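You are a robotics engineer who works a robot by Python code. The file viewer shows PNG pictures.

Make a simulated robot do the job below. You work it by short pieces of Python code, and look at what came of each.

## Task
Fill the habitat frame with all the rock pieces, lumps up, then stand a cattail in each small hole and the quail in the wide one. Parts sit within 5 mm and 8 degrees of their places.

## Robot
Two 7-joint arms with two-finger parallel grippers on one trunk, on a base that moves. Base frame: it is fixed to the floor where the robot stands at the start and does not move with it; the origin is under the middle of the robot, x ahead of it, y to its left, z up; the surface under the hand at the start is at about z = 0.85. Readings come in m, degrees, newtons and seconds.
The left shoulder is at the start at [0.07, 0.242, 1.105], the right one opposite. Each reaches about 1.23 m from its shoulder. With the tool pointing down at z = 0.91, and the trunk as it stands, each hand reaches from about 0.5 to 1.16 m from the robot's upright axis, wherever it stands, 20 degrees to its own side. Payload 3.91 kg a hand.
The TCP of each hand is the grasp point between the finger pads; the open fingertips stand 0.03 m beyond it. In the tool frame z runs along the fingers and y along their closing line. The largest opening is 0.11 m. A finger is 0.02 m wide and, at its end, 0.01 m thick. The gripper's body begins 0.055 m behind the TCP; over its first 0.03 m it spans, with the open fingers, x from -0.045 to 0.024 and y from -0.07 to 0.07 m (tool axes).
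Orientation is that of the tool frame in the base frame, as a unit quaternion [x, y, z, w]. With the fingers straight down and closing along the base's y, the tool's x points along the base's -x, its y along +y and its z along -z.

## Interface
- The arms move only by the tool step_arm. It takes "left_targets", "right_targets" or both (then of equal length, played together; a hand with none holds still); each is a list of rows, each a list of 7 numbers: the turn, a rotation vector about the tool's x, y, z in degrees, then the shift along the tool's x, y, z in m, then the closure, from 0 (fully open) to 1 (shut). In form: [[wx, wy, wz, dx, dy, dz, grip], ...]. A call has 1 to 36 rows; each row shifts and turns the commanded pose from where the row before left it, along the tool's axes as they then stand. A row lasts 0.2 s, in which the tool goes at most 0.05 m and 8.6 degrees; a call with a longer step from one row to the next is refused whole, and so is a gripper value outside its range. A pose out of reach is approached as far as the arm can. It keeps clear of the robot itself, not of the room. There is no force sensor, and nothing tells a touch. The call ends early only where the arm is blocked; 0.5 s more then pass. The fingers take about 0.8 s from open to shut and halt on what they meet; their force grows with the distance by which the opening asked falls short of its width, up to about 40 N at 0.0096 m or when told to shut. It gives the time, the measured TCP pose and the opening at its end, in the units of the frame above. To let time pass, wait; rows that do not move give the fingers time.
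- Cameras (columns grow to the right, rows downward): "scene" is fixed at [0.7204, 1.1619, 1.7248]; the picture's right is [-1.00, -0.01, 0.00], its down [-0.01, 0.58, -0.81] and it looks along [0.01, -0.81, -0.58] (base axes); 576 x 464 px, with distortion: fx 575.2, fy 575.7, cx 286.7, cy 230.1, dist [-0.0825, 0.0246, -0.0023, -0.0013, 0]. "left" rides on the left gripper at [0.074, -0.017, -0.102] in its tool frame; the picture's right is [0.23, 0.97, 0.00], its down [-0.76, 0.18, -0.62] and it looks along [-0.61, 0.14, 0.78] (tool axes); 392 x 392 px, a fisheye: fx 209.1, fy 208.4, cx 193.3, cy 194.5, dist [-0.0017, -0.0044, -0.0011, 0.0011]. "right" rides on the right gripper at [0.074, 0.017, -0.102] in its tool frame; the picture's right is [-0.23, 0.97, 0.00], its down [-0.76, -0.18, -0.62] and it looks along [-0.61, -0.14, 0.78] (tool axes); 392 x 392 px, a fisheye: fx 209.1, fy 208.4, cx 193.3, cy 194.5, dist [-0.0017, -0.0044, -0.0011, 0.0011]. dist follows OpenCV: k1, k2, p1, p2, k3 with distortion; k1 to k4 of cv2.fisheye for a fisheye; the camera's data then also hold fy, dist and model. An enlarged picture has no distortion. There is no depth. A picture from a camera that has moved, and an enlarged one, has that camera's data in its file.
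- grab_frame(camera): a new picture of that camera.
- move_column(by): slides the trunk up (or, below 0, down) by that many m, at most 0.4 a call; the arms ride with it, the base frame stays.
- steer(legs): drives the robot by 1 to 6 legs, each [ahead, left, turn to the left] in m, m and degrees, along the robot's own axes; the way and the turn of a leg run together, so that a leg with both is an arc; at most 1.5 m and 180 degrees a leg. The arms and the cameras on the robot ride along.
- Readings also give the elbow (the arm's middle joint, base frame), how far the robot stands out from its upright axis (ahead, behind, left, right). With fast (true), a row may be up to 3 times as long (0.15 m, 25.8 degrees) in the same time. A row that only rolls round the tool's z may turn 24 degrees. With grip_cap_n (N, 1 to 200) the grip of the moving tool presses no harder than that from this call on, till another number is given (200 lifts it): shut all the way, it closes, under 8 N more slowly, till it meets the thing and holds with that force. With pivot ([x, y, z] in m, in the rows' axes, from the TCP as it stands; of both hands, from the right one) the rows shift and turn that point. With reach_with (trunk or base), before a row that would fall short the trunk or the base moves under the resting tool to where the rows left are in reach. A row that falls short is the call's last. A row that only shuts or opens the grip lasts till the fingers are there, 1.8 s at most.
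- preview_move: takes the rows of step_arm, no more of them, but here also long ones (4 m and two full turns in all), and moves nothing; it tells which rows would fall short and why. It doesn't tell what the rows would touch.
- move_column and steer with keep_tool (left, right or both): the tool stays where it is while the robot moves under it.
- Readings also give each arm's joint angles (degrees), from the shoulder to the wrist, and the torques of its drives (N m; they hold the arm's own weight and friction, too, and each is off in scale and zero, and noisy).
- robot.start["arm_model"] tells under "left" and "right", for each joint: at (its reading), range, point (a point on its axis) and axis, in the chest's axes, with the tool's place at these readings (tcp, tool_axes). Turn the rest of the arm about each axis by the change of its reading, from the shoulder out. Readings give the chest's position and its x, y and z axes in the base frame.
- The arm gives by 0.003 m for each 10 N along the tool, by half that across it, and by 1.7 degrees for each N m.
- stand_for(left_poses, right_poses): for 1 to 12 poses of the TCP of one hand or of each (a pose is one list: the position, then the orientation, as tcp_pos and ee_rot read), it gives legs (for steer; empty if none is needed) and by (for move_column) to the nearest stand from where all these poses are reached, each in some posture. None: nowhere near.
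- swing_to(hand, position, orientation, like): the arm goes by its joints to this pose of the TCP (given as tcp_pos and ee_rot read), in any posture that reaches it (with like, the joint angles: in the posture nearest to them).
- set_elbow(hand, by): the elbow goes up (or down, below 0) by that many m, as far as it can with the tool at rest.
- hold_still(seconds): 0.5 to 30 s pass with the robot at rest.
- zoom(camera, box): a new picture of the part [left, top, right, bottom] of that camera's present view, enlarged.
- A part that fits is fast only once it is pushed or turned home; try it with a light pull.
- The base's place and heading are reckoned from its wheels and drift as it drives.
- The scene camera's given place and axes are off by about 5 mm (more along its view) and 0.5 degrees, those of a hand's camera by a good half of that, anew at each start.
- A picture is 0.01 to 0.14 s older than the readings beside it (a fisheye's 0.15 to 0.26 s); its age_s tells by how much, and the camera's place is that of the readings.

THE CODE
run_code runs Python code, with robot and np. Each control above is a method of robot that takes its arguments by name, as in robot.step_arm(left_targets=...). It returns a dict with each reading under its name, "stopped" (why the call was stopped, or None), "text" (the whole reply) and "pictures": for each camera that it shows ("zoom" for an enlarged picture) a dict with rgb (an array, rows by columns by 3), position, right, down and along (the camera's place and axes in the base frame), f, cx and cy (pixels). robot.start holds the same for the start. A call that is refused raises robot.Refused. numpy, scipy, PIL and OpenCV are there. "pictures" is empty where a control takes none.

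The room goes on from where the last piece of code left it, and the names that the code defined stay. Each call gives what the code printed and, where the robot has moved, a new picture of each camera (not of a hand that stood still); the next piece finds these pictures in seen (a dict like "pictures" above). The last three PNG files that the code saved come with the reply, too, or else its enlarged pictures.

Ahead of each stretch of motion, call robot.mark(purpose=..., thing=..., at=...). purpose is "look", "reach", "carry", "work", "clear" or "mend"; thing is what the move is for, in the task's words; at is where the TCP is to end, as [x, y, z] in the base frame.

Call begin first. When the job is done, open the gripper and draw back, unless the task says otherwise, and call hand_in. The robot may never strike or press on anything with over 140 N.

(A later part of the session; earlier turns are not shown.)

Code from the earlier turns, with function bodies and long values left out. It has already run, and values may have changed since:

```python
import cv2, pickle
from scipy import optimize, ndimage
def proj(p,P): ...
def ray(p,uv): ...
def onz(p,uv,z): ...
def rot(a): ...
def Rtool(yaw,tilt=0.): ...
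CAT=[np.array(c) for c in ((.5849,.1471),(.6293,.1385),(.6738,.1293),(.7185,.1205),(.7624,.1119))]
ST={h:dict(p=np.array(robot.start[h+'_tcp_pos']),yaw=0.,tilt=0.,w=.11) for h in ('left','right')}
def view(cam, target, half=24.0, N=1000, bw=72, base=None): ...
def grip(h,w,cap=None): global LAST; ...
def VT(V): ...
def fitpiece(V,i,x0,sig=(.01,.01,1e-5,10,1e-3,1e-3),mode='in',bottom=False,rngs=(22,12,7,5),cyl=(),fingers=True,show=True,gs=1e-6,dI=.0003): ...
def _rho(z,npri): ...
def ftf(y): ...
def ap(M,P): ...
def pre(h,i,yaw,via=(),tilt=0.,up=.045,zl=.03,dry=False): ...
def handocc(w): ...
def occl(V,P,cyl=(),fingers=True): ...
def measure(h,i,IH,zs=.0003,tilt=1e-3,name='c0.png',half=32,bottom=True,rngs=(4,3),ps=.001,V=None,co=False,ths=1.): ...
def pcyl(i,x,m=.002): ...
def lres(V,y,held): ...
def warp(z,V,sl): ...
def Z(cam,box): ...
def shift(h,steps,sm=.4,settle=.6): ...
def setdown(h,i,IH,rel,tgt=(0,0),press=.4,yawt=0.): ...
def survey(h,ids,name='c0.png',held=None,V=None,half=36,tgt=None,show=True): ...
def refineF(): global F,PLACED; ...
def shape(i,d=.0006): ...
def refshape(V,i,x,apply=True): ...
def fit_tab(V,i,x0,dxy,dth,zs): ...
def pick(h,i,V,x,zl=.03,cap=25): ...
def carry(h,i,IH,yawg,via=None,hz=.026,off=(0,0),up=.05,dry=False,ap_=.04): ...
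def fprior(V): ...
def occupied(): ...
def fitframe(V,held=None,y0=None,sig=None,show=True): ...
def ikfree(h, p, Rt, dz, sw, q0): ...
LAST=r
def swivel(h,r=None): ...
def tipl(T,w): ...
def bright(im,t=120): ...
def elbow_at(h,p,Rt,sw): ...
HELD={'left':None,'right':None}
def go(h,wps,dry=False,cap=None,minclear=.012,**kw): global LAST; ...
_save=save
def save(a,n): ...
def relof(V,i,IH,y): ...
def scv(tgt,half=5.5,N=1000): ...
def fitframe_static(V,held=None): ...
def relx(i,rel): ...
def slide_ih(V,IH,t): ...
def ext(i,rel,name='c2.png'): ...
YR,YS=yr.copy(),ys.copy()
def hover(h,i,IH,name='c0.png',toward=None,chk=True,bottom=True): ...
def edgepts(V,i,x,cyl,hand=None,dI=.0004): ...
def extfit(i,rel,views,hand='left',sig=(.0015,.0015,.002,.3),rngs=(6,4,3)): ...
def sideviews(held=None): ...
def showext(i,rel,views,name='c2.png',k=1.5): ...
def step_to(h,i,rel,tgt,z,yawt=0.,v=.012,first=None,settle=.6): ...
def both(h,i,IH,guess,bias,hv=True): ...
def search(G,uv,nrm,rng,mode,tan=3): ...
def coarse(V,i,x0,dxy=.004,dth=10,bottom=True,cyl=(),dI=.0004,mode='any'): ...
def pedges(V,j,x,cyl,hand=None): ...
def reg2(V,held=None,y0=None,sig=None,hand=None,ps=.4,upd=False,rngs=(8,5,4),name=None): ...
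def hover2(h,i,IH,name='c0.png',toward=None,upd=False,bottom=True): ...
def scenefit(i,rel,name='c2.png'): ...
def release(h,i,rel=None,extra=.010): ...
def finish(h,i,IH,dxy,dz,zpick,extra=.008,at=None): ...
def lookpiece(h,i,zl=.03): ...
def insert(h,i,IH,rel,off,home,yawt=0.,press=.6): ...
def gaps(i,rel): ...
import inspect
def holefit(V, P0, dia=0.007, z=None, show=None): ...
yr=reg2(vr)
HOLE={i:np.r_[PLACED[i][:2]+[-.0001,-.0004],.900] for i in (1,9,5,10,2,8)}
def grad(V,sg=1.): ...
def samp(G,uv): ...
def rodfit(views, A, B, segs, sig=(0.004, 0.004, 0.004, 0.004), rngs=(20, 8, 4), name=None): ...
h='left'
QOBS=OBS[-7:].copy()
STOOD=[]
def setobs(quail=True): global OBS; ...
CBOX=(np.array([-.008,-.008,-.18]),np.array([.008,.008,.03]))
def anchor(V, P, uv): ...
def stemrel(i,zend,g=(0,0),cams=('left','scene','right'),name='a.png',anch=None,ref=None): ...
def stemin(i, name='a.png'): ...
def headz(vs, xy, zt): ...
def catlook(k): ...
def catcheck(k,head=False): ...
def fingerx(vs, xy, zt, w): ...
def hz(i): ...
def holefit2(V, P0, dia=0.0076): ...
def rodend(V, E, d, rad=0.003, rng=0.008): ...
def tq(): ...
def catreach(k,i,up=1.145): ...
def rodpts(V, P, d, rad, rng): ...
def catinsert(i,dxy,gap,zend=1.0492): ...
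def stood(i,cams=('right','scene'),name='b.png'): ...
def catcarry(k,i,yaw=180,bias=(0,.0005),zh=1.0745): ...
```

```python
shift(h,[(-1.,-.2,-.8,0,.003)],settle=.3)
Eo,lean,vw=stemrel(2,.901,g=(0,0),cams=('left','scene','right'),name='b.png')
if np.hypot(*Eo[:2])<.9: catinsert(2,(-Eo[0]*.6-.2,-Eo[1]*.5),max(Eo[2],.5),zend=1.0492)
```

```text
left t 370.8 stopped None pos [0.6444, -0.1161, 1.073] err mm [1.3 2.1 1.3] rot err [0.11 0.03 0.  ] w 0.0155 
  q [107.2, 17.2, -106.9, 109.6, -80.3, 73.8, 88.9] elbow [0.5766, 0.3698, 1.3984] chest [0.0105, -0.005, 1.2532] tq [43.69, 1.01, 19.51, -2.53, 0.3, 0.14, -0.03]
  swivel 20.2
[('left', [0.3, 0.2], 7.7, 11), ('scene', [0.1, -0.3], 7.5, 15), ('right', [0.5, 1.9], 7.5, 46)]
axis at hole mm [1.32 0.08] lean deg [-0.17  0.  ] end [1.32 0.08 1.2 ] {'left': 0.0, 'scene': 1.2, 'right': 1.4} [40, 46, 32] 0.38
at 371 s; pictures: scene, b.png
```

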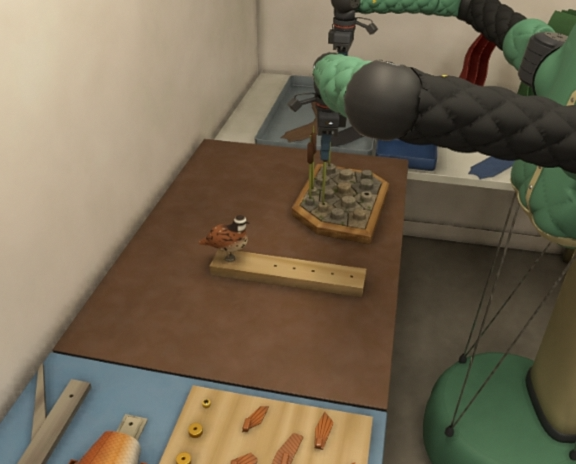

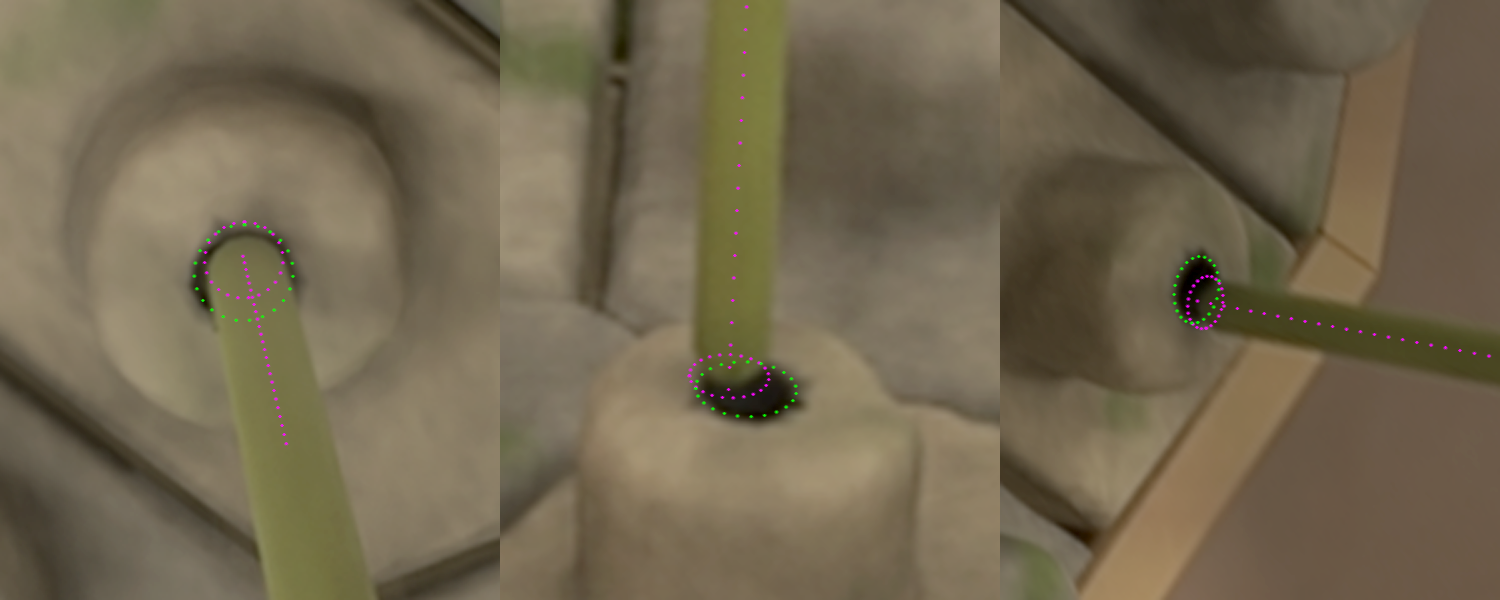

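```python
shift(h,[(-1.,0,0,0,.003)],settle=.3)
Eo,lean,vw=stemrel(2,.901,g=(0,0),cams=('left','scene','right'),name='b.png')
if np.hypot(*Eo[:2])<.9: catinsert(2,(-Eo[0]*.6-.1,-Eo[1]*.5),max(Eo[2],.5),zend=1.0492)
```

```text
left t 372.1 stopped None pos [0.6423, -0.1168, 1.0722] err mm [0.2 1.4 0.5] rot err [0.11 0.03 0.  ] w 0.0155 
  q [107.2, 17.2, -106.9, 109.7, -80.3, 73.8, 89.1] elbow [0.5778, 0.3656, 1.4007] chest [0.0105, -0.005, 1.2532] tq [43.34, 0.26, 19.39, -2.6, 0.39, 0.24, -0.08]
  swivel 20.7
[('left', [-0.9, 0.0], 7.8, 39), ('scene', [-0.2, -0.2], 7.5, 19), ('right', [0.3, 2.1], 7.6, 38)]
axis at hole mm [0.04 0.  ] lean deg [-0.03 -0.07] end [0.04 0.   1.3 ] {'left': -0.5, 'scene': 1.3, 'right': 1.1} [40, 47, 31] 0.53
left t 373.6 stopped None pos [0.6426, -0.118, 1.067] err mm [0.7 0.2 1.1] rot err [0.23 0.03 0.  ] w 0.0155 
  q [107.0, 17.1, -107.1, 109.8, -80.8, 73.5, 89.3] elbow [0.5788, 0.3655, 1.398] chest [0.0106, -0.005, 1.2532] tq [43.48, 0.39, 19.89, -2.0, 0.35, 0.11, -0.02]
  swivel 20.6
torque change [ 0.14  0.13  0.5   0.6  -0.04 -0.13  0.06]
left t 375.7 stopped None pos [0.643, -0.1171, 1.0516] err mm [1.1 1.1 2.4] rot err [0.   0.14 0.  ] w 0.0155 
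  q [106.3, 16.9, -108.2, 109.6, -81.5, 72.3, 89.3] elbow [0.5799, 0.3678, 1.3894] chest [0.0095, -0.0044, 1.2517] tq [41.8, -0.39, 17.23, -1.4, 0.28, 0.11, -0.02]
  swivel 20.6
torque change [-1.54 -0.65 -2.16  1.2  -0.11 -0.13  0.06] head bottom [1.0059 1.0189 0.013 ] (1.0055 is home)
at 376 s; pictures: scene, left, b.png, a.png
```

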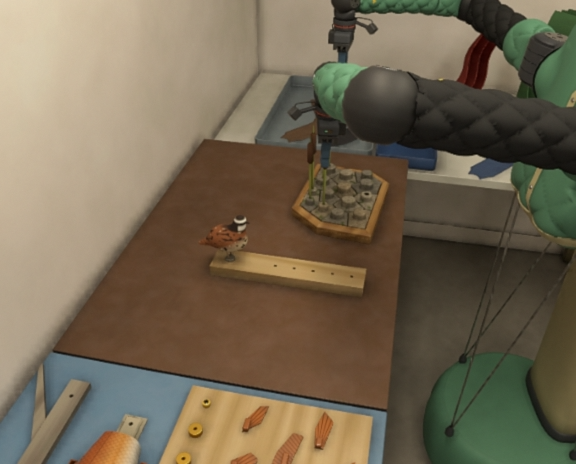

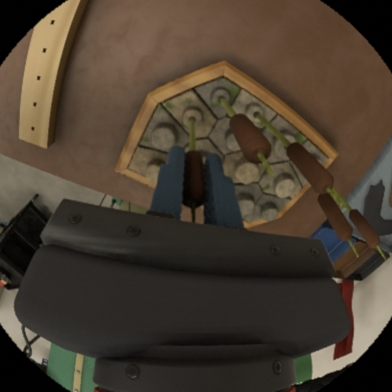

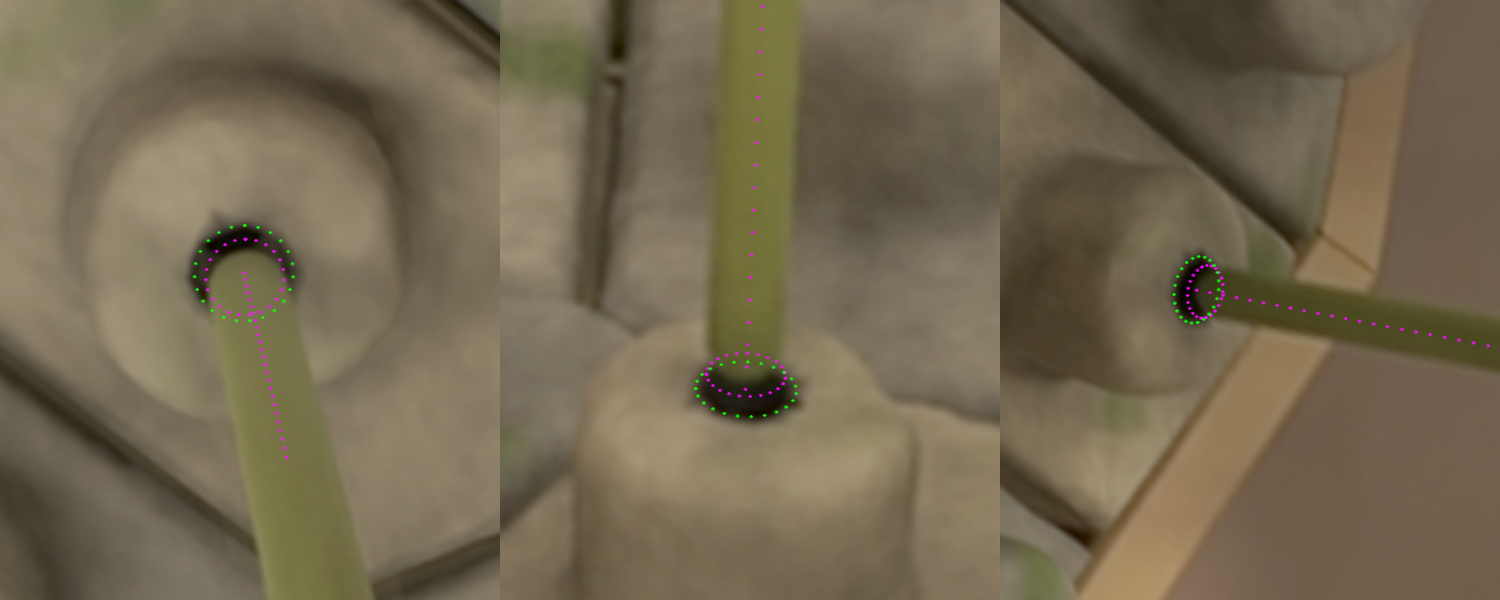

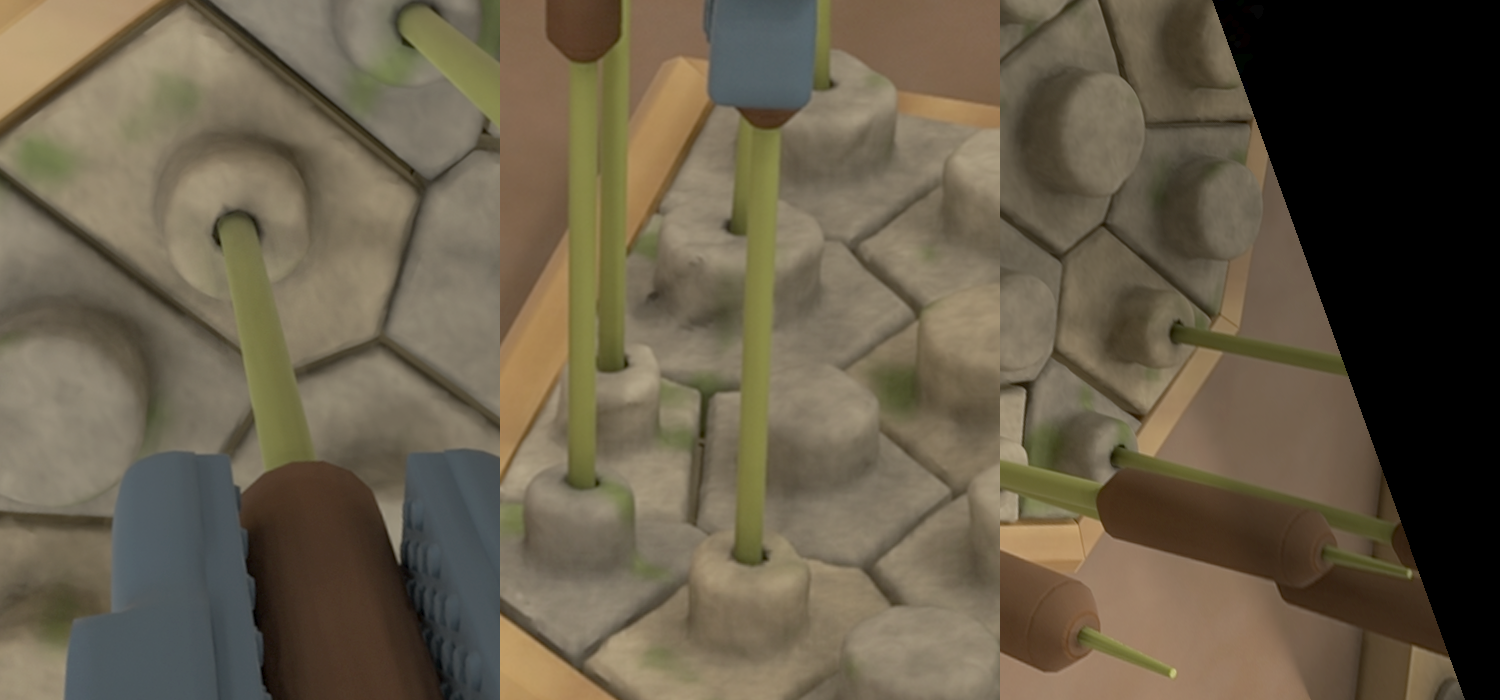

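```python
vq=scv([.875,.09,.935],half=3.6,N=1100); im=vq['rgb'].copy()
u=np.array([np.cos(np.radians(-11)),np.sin(np.radians(-11)),0]); c0=np.array([.871,.091,0])
for s in np.arange(-.06,.081,.01):
    for z in np.arange(.86,1.011,.01):
        q=proj(vq,c0+u*s+[0,0,z]); big=abs(s)<1e-6 or abs(z-.9)<1e-6 or abs(z-.95)<1e-6 or abs(z-1.)<1e-6
        cv2.circle(im,(int(q[0]),int(q[1])),3 if big else 2,(255,0,255) if big else (0,255,255),-1,cv2.LINE_AA)
save(im,'a.png'); print(QOBS)
```

```text
[[0.841 0.098 0.985 0.016]
 [0.848 0.096 0.959 0.022]
 [0.865 0.092 0.939 0.034]
 [0.89  0.088 0.934 0.032]
 [0.92  0.083 0.921 0.016]
 [0.94  0.079 0.914 0.007]
 [0.823 0.1   0.986 0.004]]
at 376 s; pictures: a.png
```

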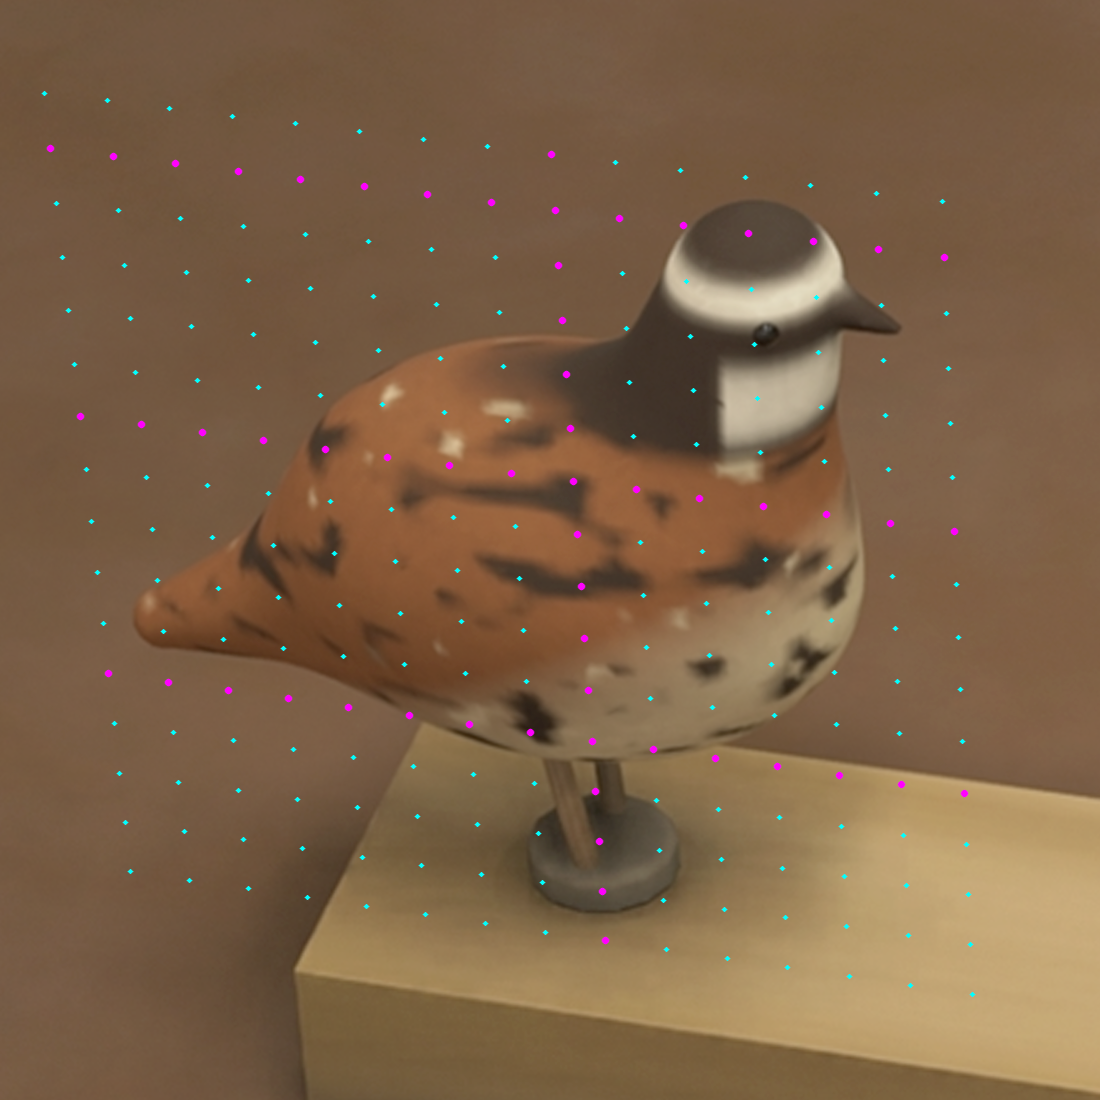

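```python
p=ST[h]['p']; STOOD.append(2); 
QOBS=np.array([[*(c0+u*s)[:2],z,r] for s,z,r in ((-.0305,.990,.0145),(-.025,.965,.019),(-.012,.940,.031),(.015,.935,.031),(.048,.921,.014),(.068,.914,.007),(-.048,.986,.004))]); setobs()
tg=np.r_[(c0+u*.002)[:2]+[-.0003,-.0012],.956]
W=[dict(p=p+[0,0,.04],v=.1),dict(p=[p[0],p[1],1.145],v=.16),dict(p=[.69,-.07,1.15],v=.2),dict(p=tg+[-.015,-.02,.125],tilt=0,yaw=169,w=.088,v=.22),dict(p=tg+[0,0,.09],v=.14),dict(p=tg+[0,0,.02],v=.1),dict(p=tg,v=.04),dict(t=.3)]
robot.mark(purpose='clear',thing='cattail',at=[p[0],p[1],1.145]); grip(h,.042); HELD[h]=None
go(h,W,dry=True,minclear=.002)
robot.mark(purpose='reach',thing='quail',at=tg.tolist()); go(h,W)
V=view(h,[.872,.091,.95],half=32,N=1000); vs=scv([.875,.09,.96],half=4.2,N=900); save(V['rgb'],'a.png'); save(vs['rgb'],'b.png')
```

```text
left t 376.5 stopped None pos [0.6433, -0.1168, 1.0483] err mm [ 1.4  1.4 -0.9] rot err [0.23 0.37 0.  ] w 0.0425 
  q [106.3, 16.8, -108.3, 109.6, -81.5, 72.3, 89.3] elbow [0.5773, 0.3665, 1.3894] chest [0.0111, -0.0055, 1.2515] tq [44.18, 1.06, 19.69, -1.65, 0.27, 0.13, -0.02]
rows 23 clear [0.006 0.161 1.   ] at rows [21 15  0] every row is in reach
left t 381.4 stopped None pos [0.8736, 0.0897, 0.9564] err mm [0.9 0.3 0.4] rot err [0.25 0.21 0.09] w 0.0879 
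  q [96.4, 28.1, -110.4, 85.5, -83.0, 73.2, 44.5] elbow [0.561, 0.4657, 1.2947] chest [0.0104, -0.0031, 1.2525] tq [49.88, -1.8, 19.8, -1.17, 0.34, 0.11, -0.07]
  swivel 17.5
at 381 s; pictures: scene, left, a.png, b.png
```

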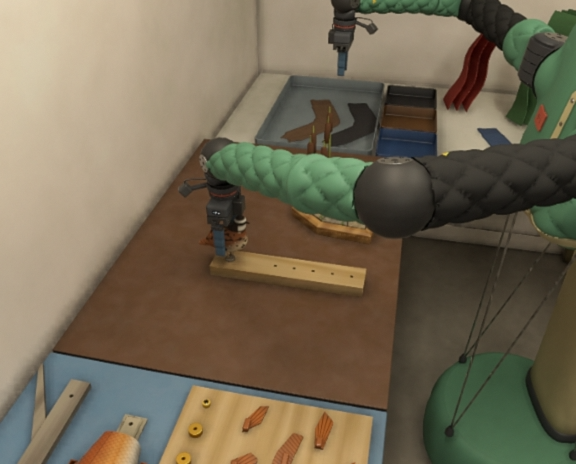

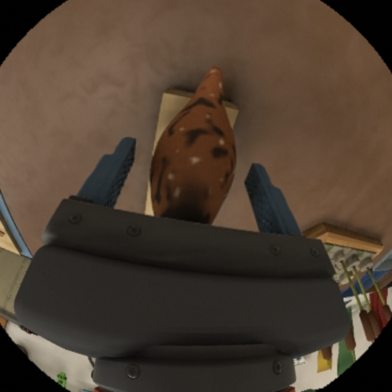

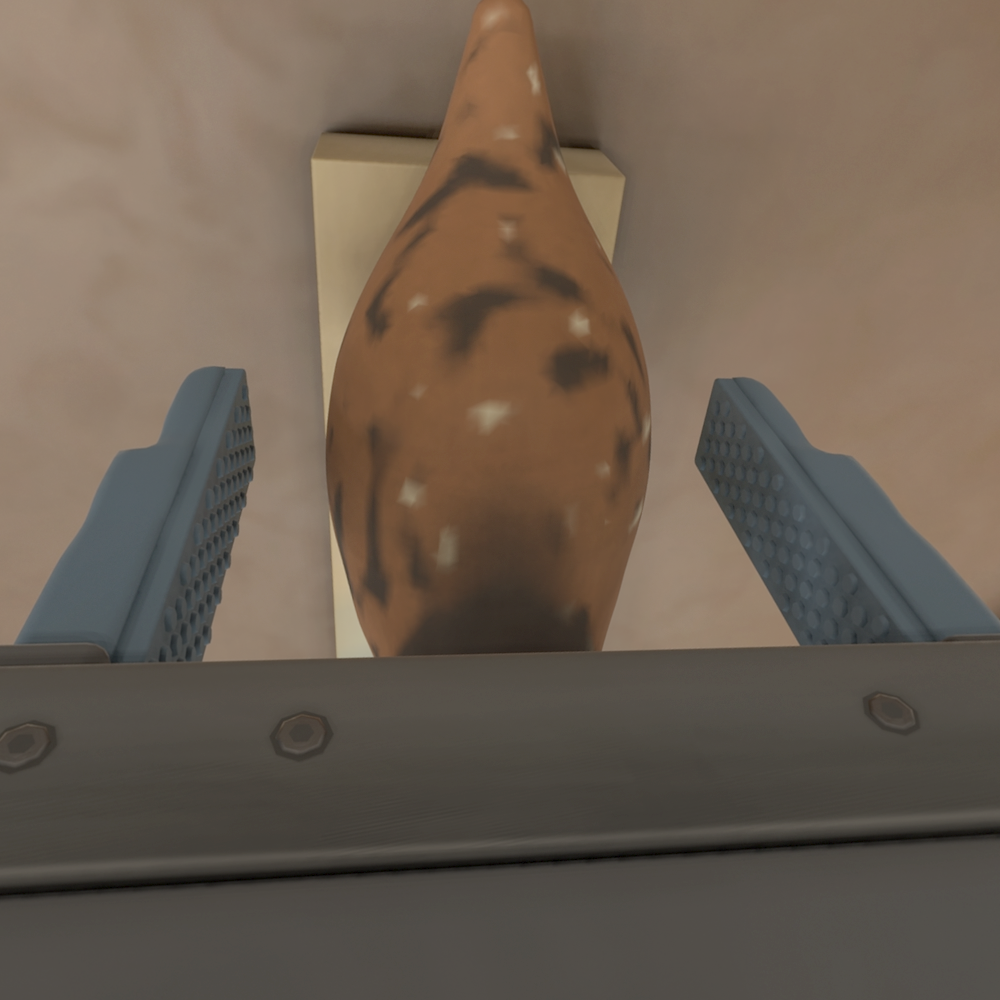

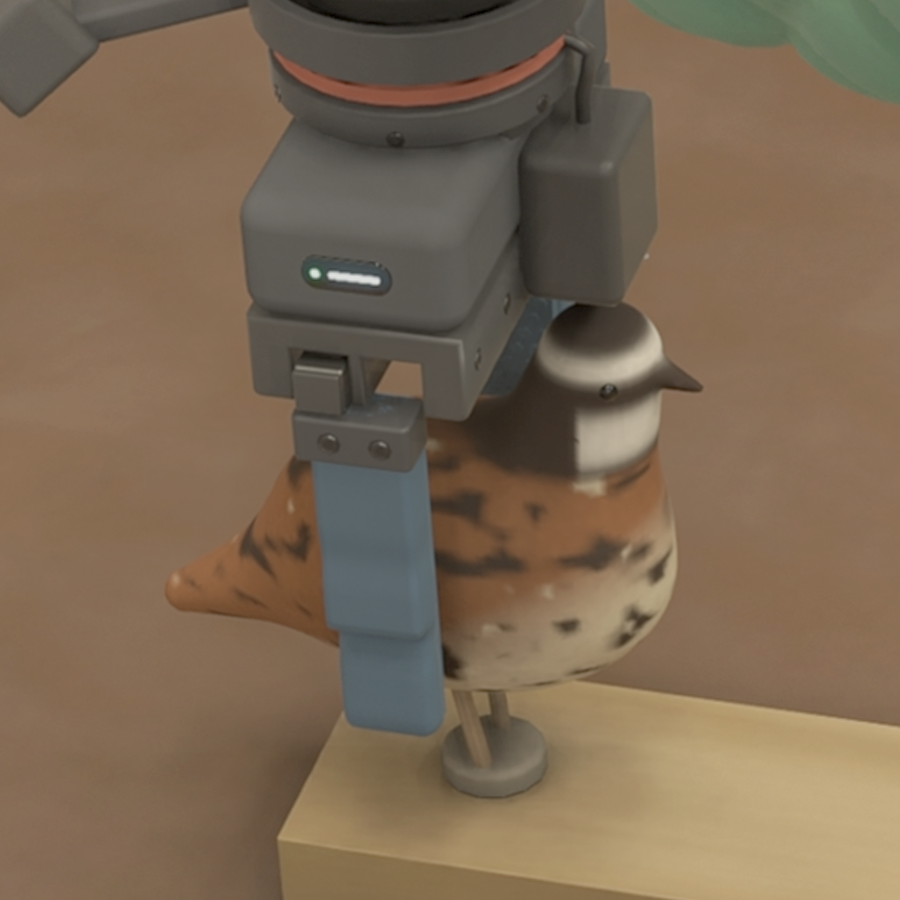

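```python
T=VT(V); Ti=np.linalg.inv(T)
for z in (.935,.94):
    P=onz(V,[[326,450],[651,425]],z); L=ap(Ti,P); print(z,np.round(L*1000,1),np.round(L.mean(0)*1000,1))
print('tail',np.round(ap(Ti,onz(V,[500,10],.914))*1000,1))
print('rack corners',np.round(ap(Ti,onz(V,[[312,158],[626,178]],.873))*1000,1))
print('fingertips',np.round(ap(Ti,onz(V,[[245,369],[715,379],[255,462],[696,462]],T[2,3]-.03))*1000,1))
print('scene: fingertip outer edge',np.round(onz(vs,[[346,726],[432,735]],.9245),4),'disc',np.round(onz(vs,[495,751],.881),4))
```

```text
0.935 [[ -0.6 -29.   21.8]
 [  5.4  29.2  21.5]] [ 2.4  0.1 21.6]
0.94 [[  2.4 -28.5  16.7]
 [  8.2  27.3  16.5]] [ 5.3 -0.6 16.6]
tail [[66.8 -0.8 42.4]]
rack corners [[ 34.9 -34.5  83.6]
 [ 34.4  34.8  83.3]]
fingertips [[ 10.7 -43.   30.1]
 [ 10.9  42.9  29.8]
 [ -8.5 -43.1  30.2]
 [ -7.6  43.3  29.8]]
scene: fingertip outer edge [[0.8948 0.1406 0.9245]
 [0.876  0.1431 0.9245]] disc [[0.8698 0.0934 0.881 ]]
at 381 s; pictures: none, as the robot has not moved
```

```python
grip(h,0.,cap=20); assert .05<LAST[h+'_width']<.066
Vq0=view(h,[.885,.089,.95],half=28,N=800); vs0=scv([.871,.091,.90],half=2.2,N=700)
setobs(quail=False); HELD[h]=(np.array([-.075,-.032,-.105]),np.array([.057,.032,.05]))
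p=ST[h]['p']; tg=np.r_[HOLE[8][:2]+(p[:2]-c0[:2])+[.0003,0],1.013]; print(tg)
W=[dict(p=p+[0,0,.03],v=.04),dict(p=p+[0,0,.055],v=.09),dict(p=p+[-.07,-.02,.085],v=.15),dict(p=[.56,.0,1.045],v=.18),dict(p=[tg[0]-.004,-.07,1.045],v=.15),dict(p=tg+[0,.012,.028],v=.13),dict(p=tg+[0,0,.016],v=.07),dict(p=tg,v=.035),dict(t=.8)]
go(h,W,dry=True,minclear=.015)
robot.mark(purpose='carry',thing='quail',at=(tg-[0,0,.032]).tolist()); go(h,W)
c=HOLE[8]; vs=scv(c+[0,0,.025],half=2.,N=750); vr=view('right',c+[0,0,.025],half=7,N=750,bw=66)
save(np.hstack([vs['rgb'],vr['rgb']]),'a.png')
V=view(h,ST[h]['p']+Rtool(169)@np.array([.012,0,.006]),half=28,N=800); save(np.hstack([Vq0['rgb'],V['rgb']]),'b.png')
```

```text
left t 383.4 stopped None pos [0.8743, 0.0896, 0.9574] err mm [1.6 0.2 1.4] rot err [0.25 0.21 0.09] w 0.0563 
  q [96.3, 28.1, -110.3, 85.4, -83.0, 73.2, 44.4] elbow [0.5604, 0.4684, 1.2933] chest [0.0105, -0.0031, 1.2525] tq [51.46, -1.73, 20.24, -0.84, 0.36, 0.17, -0.07]
[ 0.52475627 -0.17378402  1.013     ]
rows 31 clear [0.04  0.161 0.031] at rows [26  0 20] every row is in reach
left t 389.7 stopped None pos [0.5267, -0.1737, 1.0129] err mm [ 1.9  0.1 -0.1] rot err [0.25 0.21 0.09] w 0.0563 
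  q [103.0, 10.1, -106.5, 116.8, -84.8, 71.8, 93.0] elbow [0.596, 0.303, 1.3628] chest [0.0091, -0.0065, 1.2505] tq [41.01, 2.07, 19.28, -0.23, 0.38, 0.15, -0.04]
  swivel 19.1
at 390 s; pictures: scene, left, a.png, b.png
```

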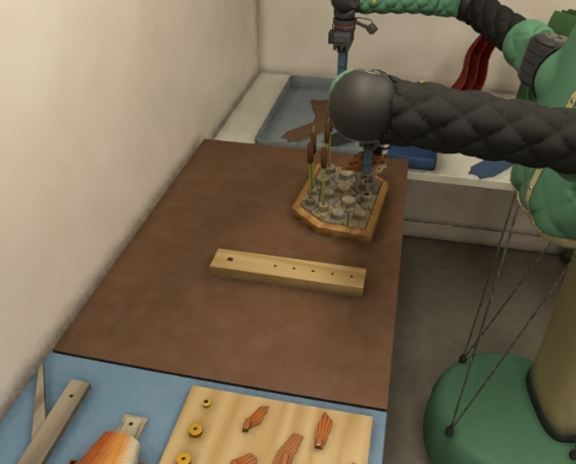

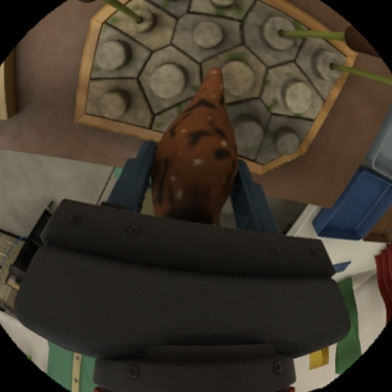

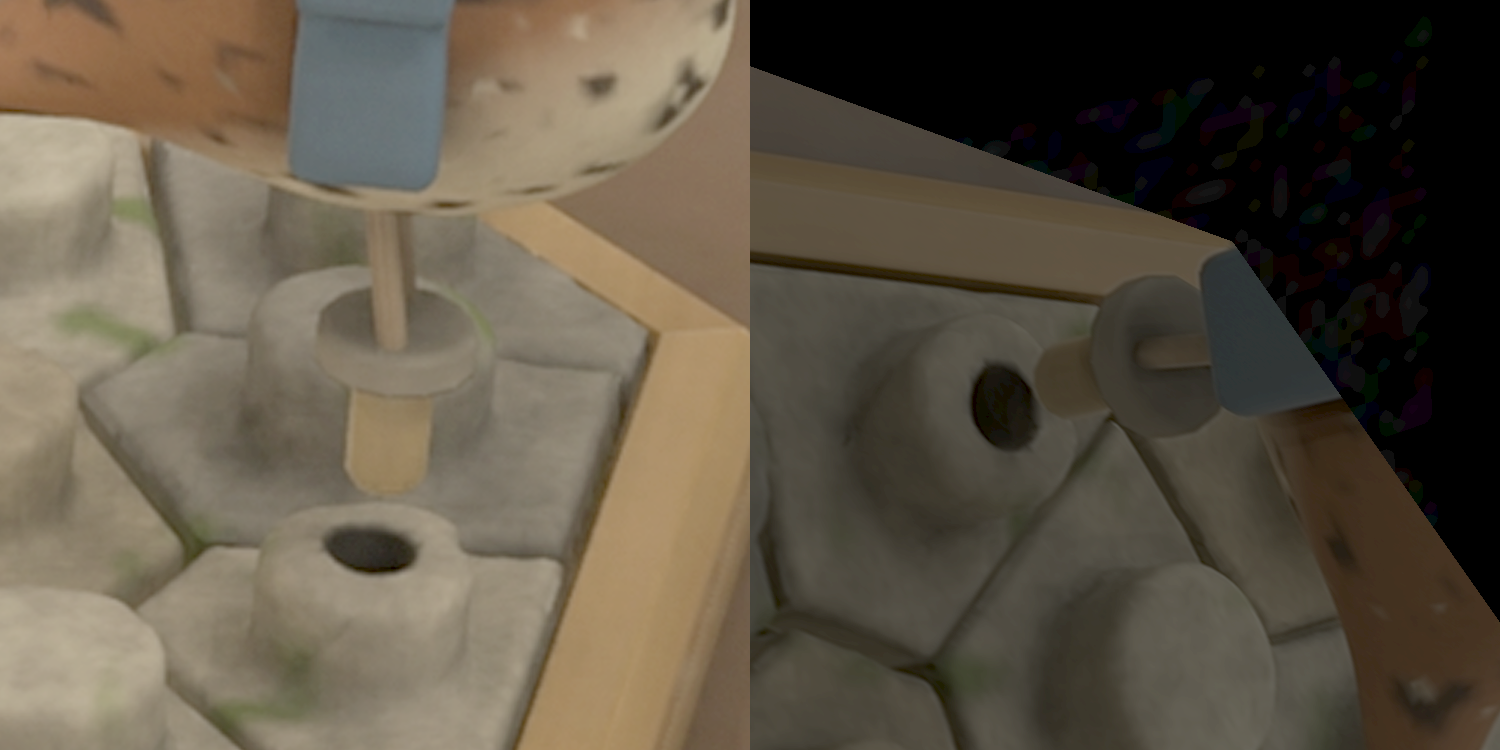

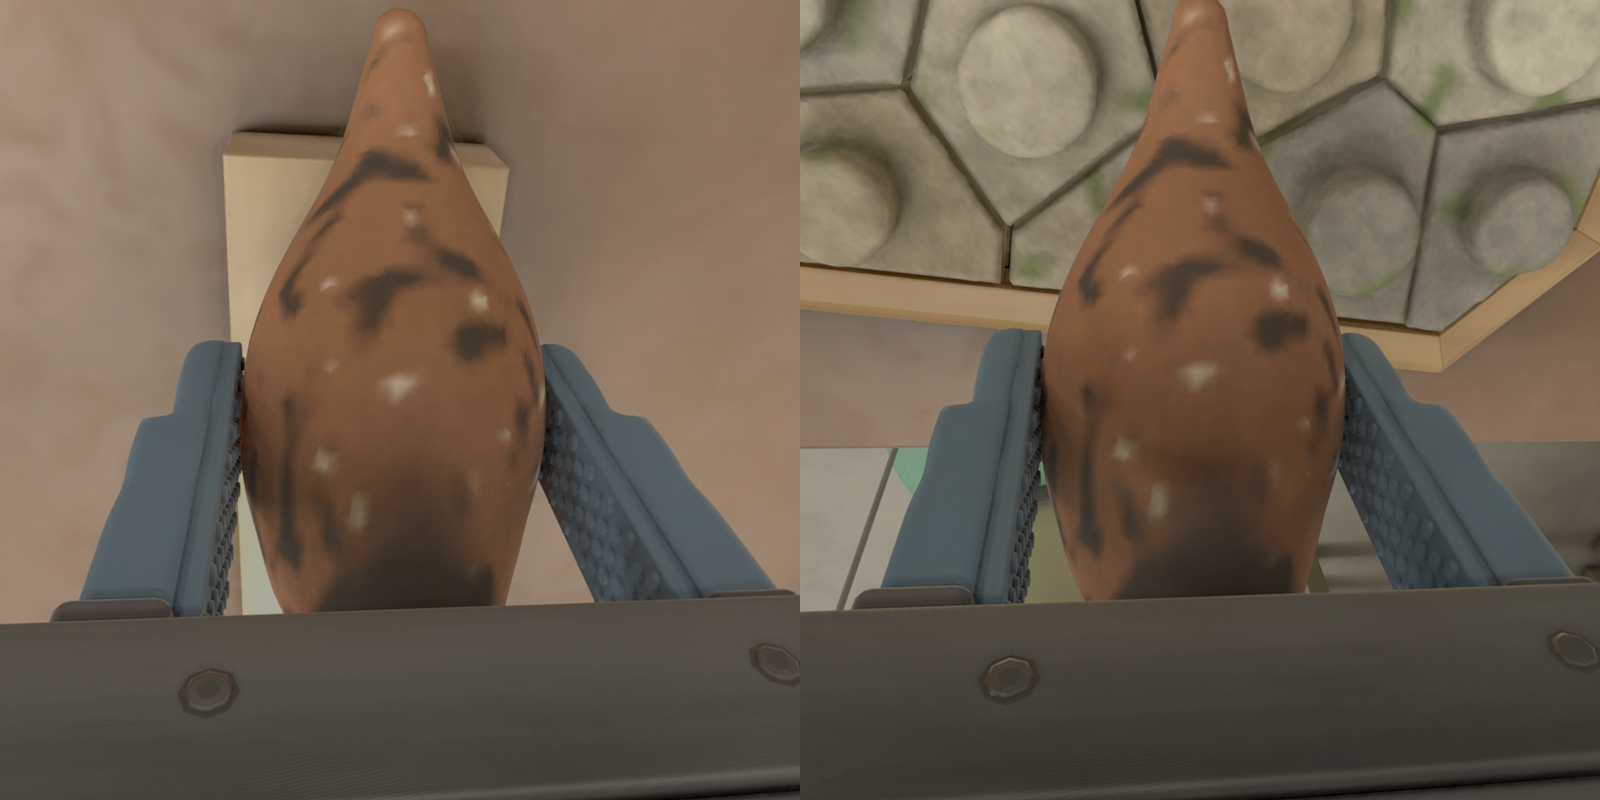

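```python
QP=dict(R=.012,th=.006,r=.00625,L=.019)
def qedges(V,x,P):
    # outline points of disc and peg and their outward directions
    c=x[:3]; w=V['position']-c; a0=np.arctan2(w[1],w[0]); out=[]
    def arc(z,r,a): d=np.c_[np.cos(a),np.sin(a),0*a]; return c+[0,0,z]+d*r,np.c_[-np.sin(a),np.cos(a),0*a]
    out.append(arc(0,P['R'],a0+np.radians(np.arange(-85,86,6))))
    far=np.r_[np.arange(95,152,6),np.arange(209,266,6)] if V['cam']=='scene' else np.r_[np.arange(95,125,5),np.arange(236,266,5)]
    out.append(arc(P['th'],P['R'],a0+np.radians(far)))
    zz=np.arange(-P['L']+.004,-.007 if V['cam']=='scene' else -.0115,.0007)
    for s in (-1,1):
        d=np.array([np.cos(a0+s*np.pi/2),np.sin(a0+s*np.pi/2),0]); out.append((c+d*P['r']+zz[:,None]*[0,0,1],np.tile([0,0,1.],(len(zz),1))))
    return np.vstack([o[0] for o in out]),np.vstack([o[1] for o in out])
def quailrel(g,name='a.png',free=False,anch=None):
    c=HOLE[8]; vw=[]; info=[]
    for cam in ('scene','right'):
        V_=scv(c+[0,0,.018],half=1.5,N=560) if cam=='scene' else view('right',c+[0,0,.018],half=5,N=560,bw=66)
        M=ftf(YS if cam=='scene' else yr); V_['position']=V_['position']-(ap(M,c[None])[0]-c)
        if anch is None: q,dm,sd=holefit(V_,c,.0139); V_=anchor(V_,c,proj(V_,q)); info.append((cam,np.round((q-c)[:2]*1000,2).tolist(),round(float(dm)*1000,1),round(sd,2)))
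        else:
            # line the picture up with the earlier one by the rocks around the hole
            A=anch[cam]; an=np.mgrid[-.03:.0301:.0002,-.03:.0301:.0002]; Pw=np.stack([c[0]+an[0],c[1]+an[1],0*an[0]+.89],-1)
            def ort(W):
                uv=proj(W,Pw).astype(np.float32); I=np.log(cv2.remap(W['rgb'],uv[...,0],uv[...,1],cv2.INTER_LINEAR).astype(np.float32).mean(-1)+8); return (ndimage.gaussian_filter(I,1.2)-ndimage.gaussian_filter(I,8)).astype(np.float32)
            w=(V_['position']-c)[:2]; w/=np.linalg.norm(w); mk=((an[0]*w[0]+an[1]*w[1])>-.004).astype(np.uint8); mk[:12]=0; mk[-12:]=0; mk[:,:12]=0; mk[:,-12:]=0
            cc,Wp=cv2.findTransformECC(ort(A),ort(V_),np.eye(2,3,dtype=np.float32),cv2.MOTION_TRANSLATION,(3,60,1e-5),mk,1); sh=np.array([Wp[1,2],Wp[0,2],0])*.0002; q0=c-[0,0,.01]
            V_=anchor(V_,q0,proj(V_,q0+sh)); info.append((cam,np.round(sh[:2]*1000,2).tolist(),round(cc,2)))
        V_['G']=grad(V_,1.); vw.append(V_)
    x=c+np.array(g)/1000; P=dict(QP)
    for rng in (14,7,4,3):
        D=[]
        for V_ in vw:
            E,Tg=qedges(V_,x,P); uv=proj(V_,E); t=proj(V_,E+Tg*.0005)-uv; t/=np.linalg.norm(t,axis=1)[:,None]; n=np.c_[-t[:,1],t[:,0]]; o=np.arange(-rng,rng+.01,.25); q=uv[:,None]+n[:,None]*o[None,:,None]
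            S=np.linalg.norm(sum(samp(V_['G'],q+n[:,None]*1.2+t[:,None]*k)-samp(V_['G'],q-n[:,None]*1.2+t[:,None]*k) for k in (-2,0,2)),axis=-1)/3*np.exp(-(o/(1.5*rng))**2); j=S.argmax(1)
            D.append((V_,uv+n*o[j][:,None],n,np.clip(S.max(1)/.08,0,1)))
        def f(v):
            Pq=dict(P,R=v[3],th=v[4],r=v[5]); return np.concatenate([((proj(V_,qedges(V_,v,Pq)[0])-m)*n).sum(1)*w for V_,m,n,w in D]+[(v[3:]-[QP['R'],QP['th'],QP['r']])/(.0005 if free else .00002)])
        s=optimize.least_squares(f,np.r_[x,P['R'],P['th'],P['r']],loss=lambda z:_rho(z,3),x_scale=.001); x=s.x[:3]; P.update(R=s.x[3],th=s.x[4],r=s.x[5])
    ims=[]; an=np.linspace(0,2*np.pi,40); cr=np.c_[np.cos(an),np.sin(an),0*an]
    for V_ in vw:
        im=cv2.resize(bright(V_['rgb'],125),None,fx=1.4,fy=1.4,interpolation=cv2.INTER_CUBIC)
        for col,Q in (((255,0,255),qedges(V_,x,P)[0]),((0,255,0),c+cr*.00695),((0,255,255),x-[0,0,P['L']-.002]+cr*P['r'])):
            for q in (proj(V_,Q)+.5)*1.4-.5: cv2.circle(im,(int(q[0]*16),int(q[1]*16)),15,col,-1,cv2.LINE_AA,4)
        ims.append(im)
    _save(np.hstack(ims),name); print(info,'disc bottom against the hole, mm',np.round((x-c)*1000,2),{k:round(float(v)*1000,2) for k,v in P.items()},'res',round(float(np.median(np.abs(s.fun))),2)); return (x-c)*1000,P,vw
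xq,P_,vwq=quailrel((-1.5,0,31),free=True)
```

```text
[('scene', [0.46, 1.52], 14.2, 0.35), ('right', [-0.28, 0.34], 14.4, 0.29)] disc bottom against the hole, mm [-1.23 -0.64 33.3 ] {'R': 11.87, 'th': 4.34, 'r': 6.02, 'L': 19.0} res 0.62
at 390 s; pictures: a.png
```

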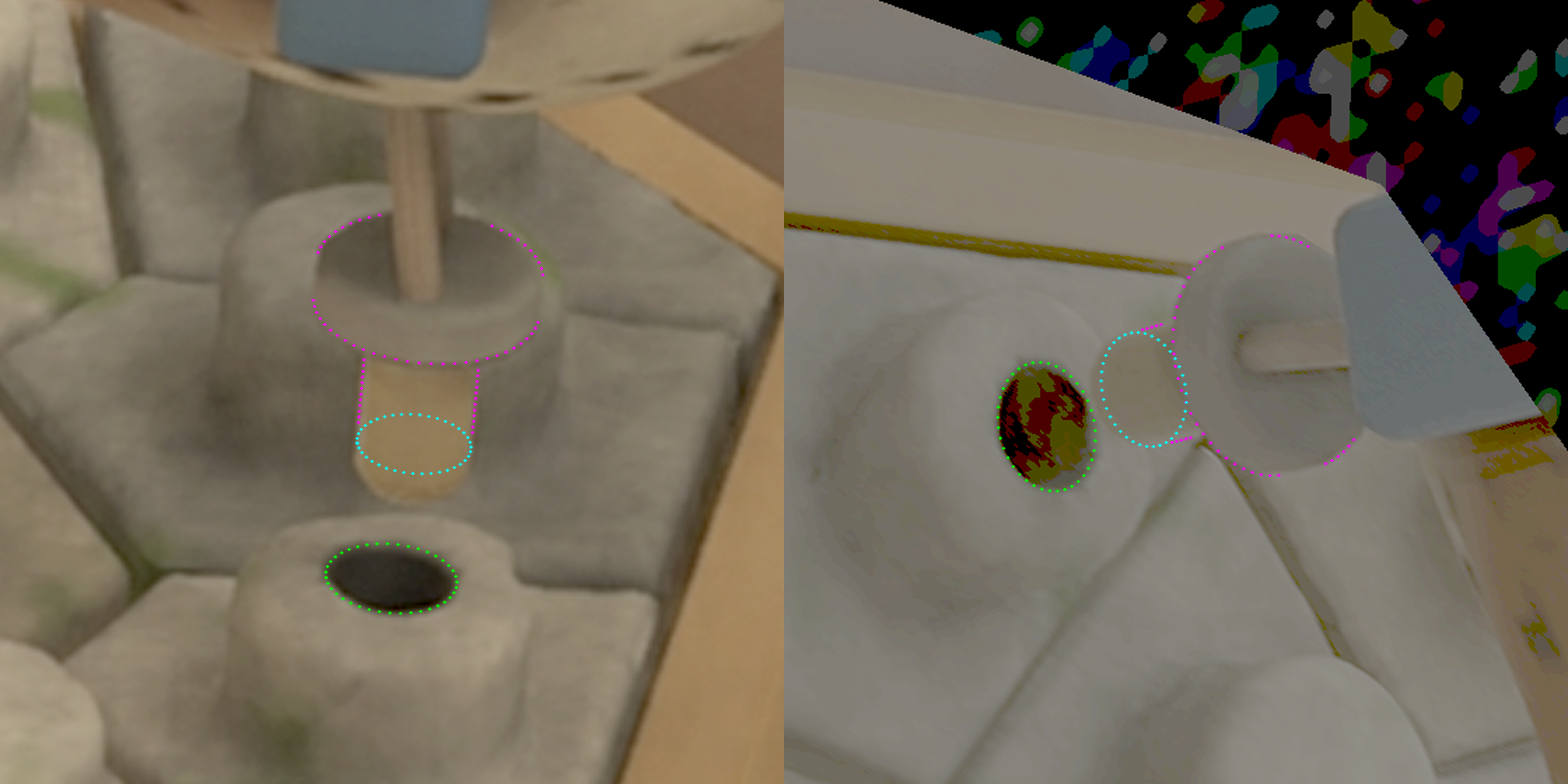

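```python
def rawview(cam,target,bw=66,sc=1.45):
    p=robot.grab_frame(camera=cam)['pictures'][cam]; u=proj(p,target); l=int(np.clip(u[0]-bw/2,0,392-bw)); t=int(np.clip(u[1]-bw/2,0,392-bw)); z=dict(Z(cam,[l,t,l+bw,t+bw]))
    half=np.degrees(np.arctan(.5*z['rgb'].shape[0]/z['f']))*.6; N=560; a=np.asarray(target,float)-z['position']; a/=np.linalg.norm(a); rt=np.array([-1.,0,0]); rt=-(rt-a*(rt@a)); rt/=np.linalg.norm(rt)
    V=dict(position=z['position'],right=rt,down=np.cross(a,rt),along=a,f=N/2/np.tan(np.radians(5)),cx=(N-1)/2,cy=(N-1)/2,cam=cam)
    U,W_=np.meshgrid(np.arange(N),np.arange(N)); uv=proj(z,z['position']+ray(V,np.stack([U,W_],-1)).reshape(N,N,3)).astype(np.float32)
    V['rgb']=cv2.remap(z['rgb'],uv[...,0],uv[...,1],cv2.INTER_CUBIC); return V
exec(inspect.getsource(quailrel).replace("view('right',c+[0,0,.018],half=5,N=560,bw=66)","rawview('right',c+[0,0,.018])").replace('def quailrel','def quailrel2'))
QP.update(R=.012,th=.0048,r=.006,L=.021)
xq,P_,vwq=quailrel2((-1.2,-.5,33),free=True)
```

```text
[('scene', [0.44, 1.54], 14.1, 0.38), ('right', [-0.29, 0.35], 14.4, 0.3)] disc bottom against the hole, mm [-1.23 -0.6  33.37] {'R': 11.92, 'th': 4.25, 'r': 5.95, 'L': 21.0} res 0.7
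at 390 s; pictures: a.png
```

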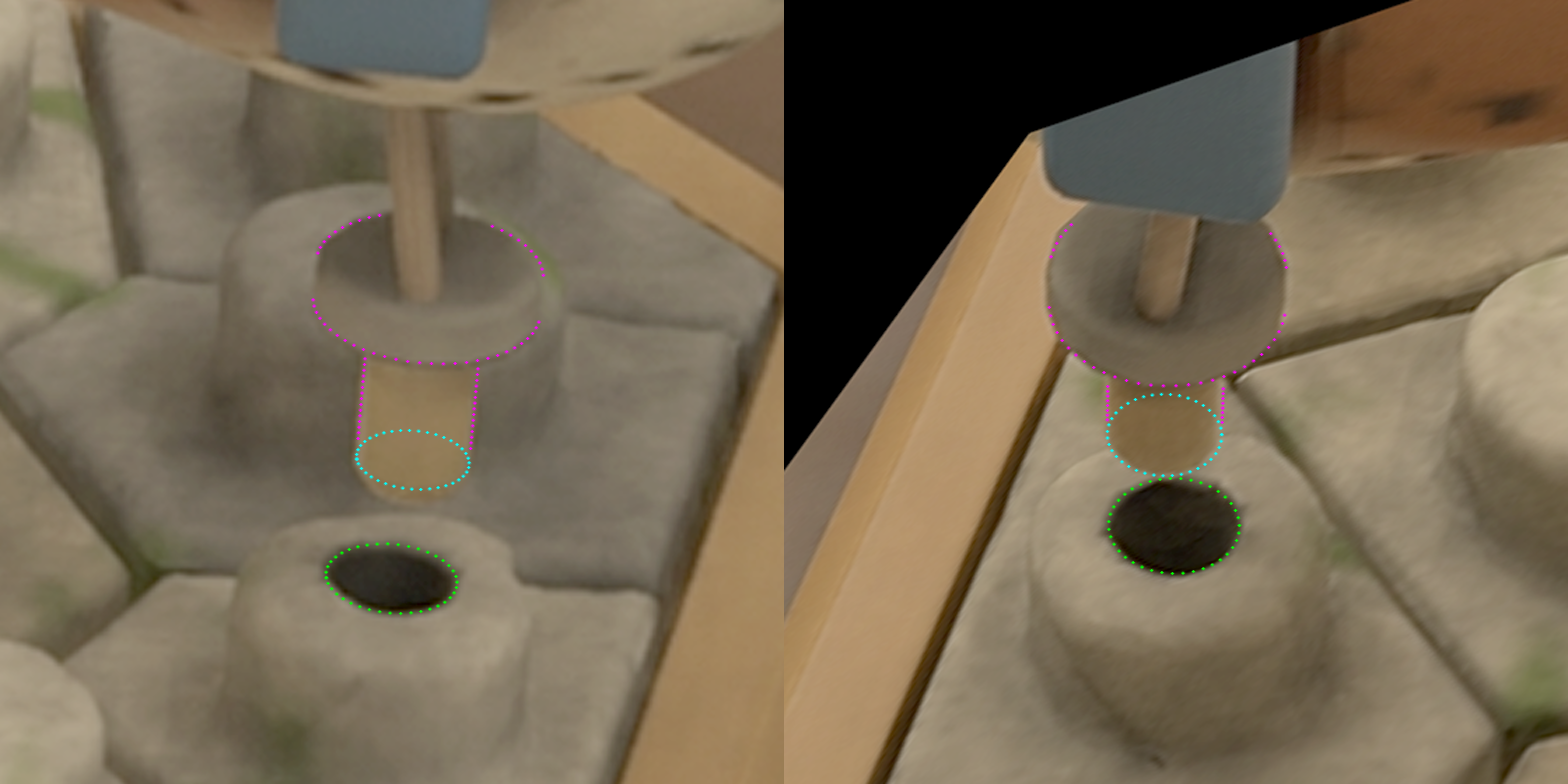

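```python
QP.update(R=.01192,th=.00425,r=.00597,L=.0218); ANCH={V_['cam']:V_ for V_ in vwq}
shift(h,[(.9,.7,-4,0,.012),(.9,.7,-9.5,0,.01)],settle=.4)
xq,P_,vwq=quailrel2((0,0,24),anch=ANCH)
```

```text
left t 391.6 stopped None pos [0.528, -0.1723, 1.0042] err mm [2.3 0.8 0.7] rot err [0.25 0.21 0.09] w 0.0563 
  q [102.4, 10.1, -107.0, 116.8, -85.6, 71.4, 93.2] elbow [0.595, 0.3008, 1.3574] chest [0.0091, -0.0065, 1.2505] tq [41.74, 1.86, 19.62, -0.13, 0.37, 0.15, -0.03]
  swivel 19.2
Traceback (most recent call last):
  File "code135", line 3, in <module>
    xq,P_,vwq=quailrel2((0,0,24),anch=ANCH)
              ~~~~~~~~~^^^^^^^^^^^^^^^^^^^^
cv2.error: OpenCV(4.12.0) /io/opencv/modules/video/src/ecc.cpp:589: error: (-7:Iterations do not converge) The algorithm stopped before its convergence. The correlation is going to be minimized. Images may be uncorrelated or non-overlapped in function 'findTransformECC'
at 392 s; pictures: scene, left, 3598_zoom.png
```

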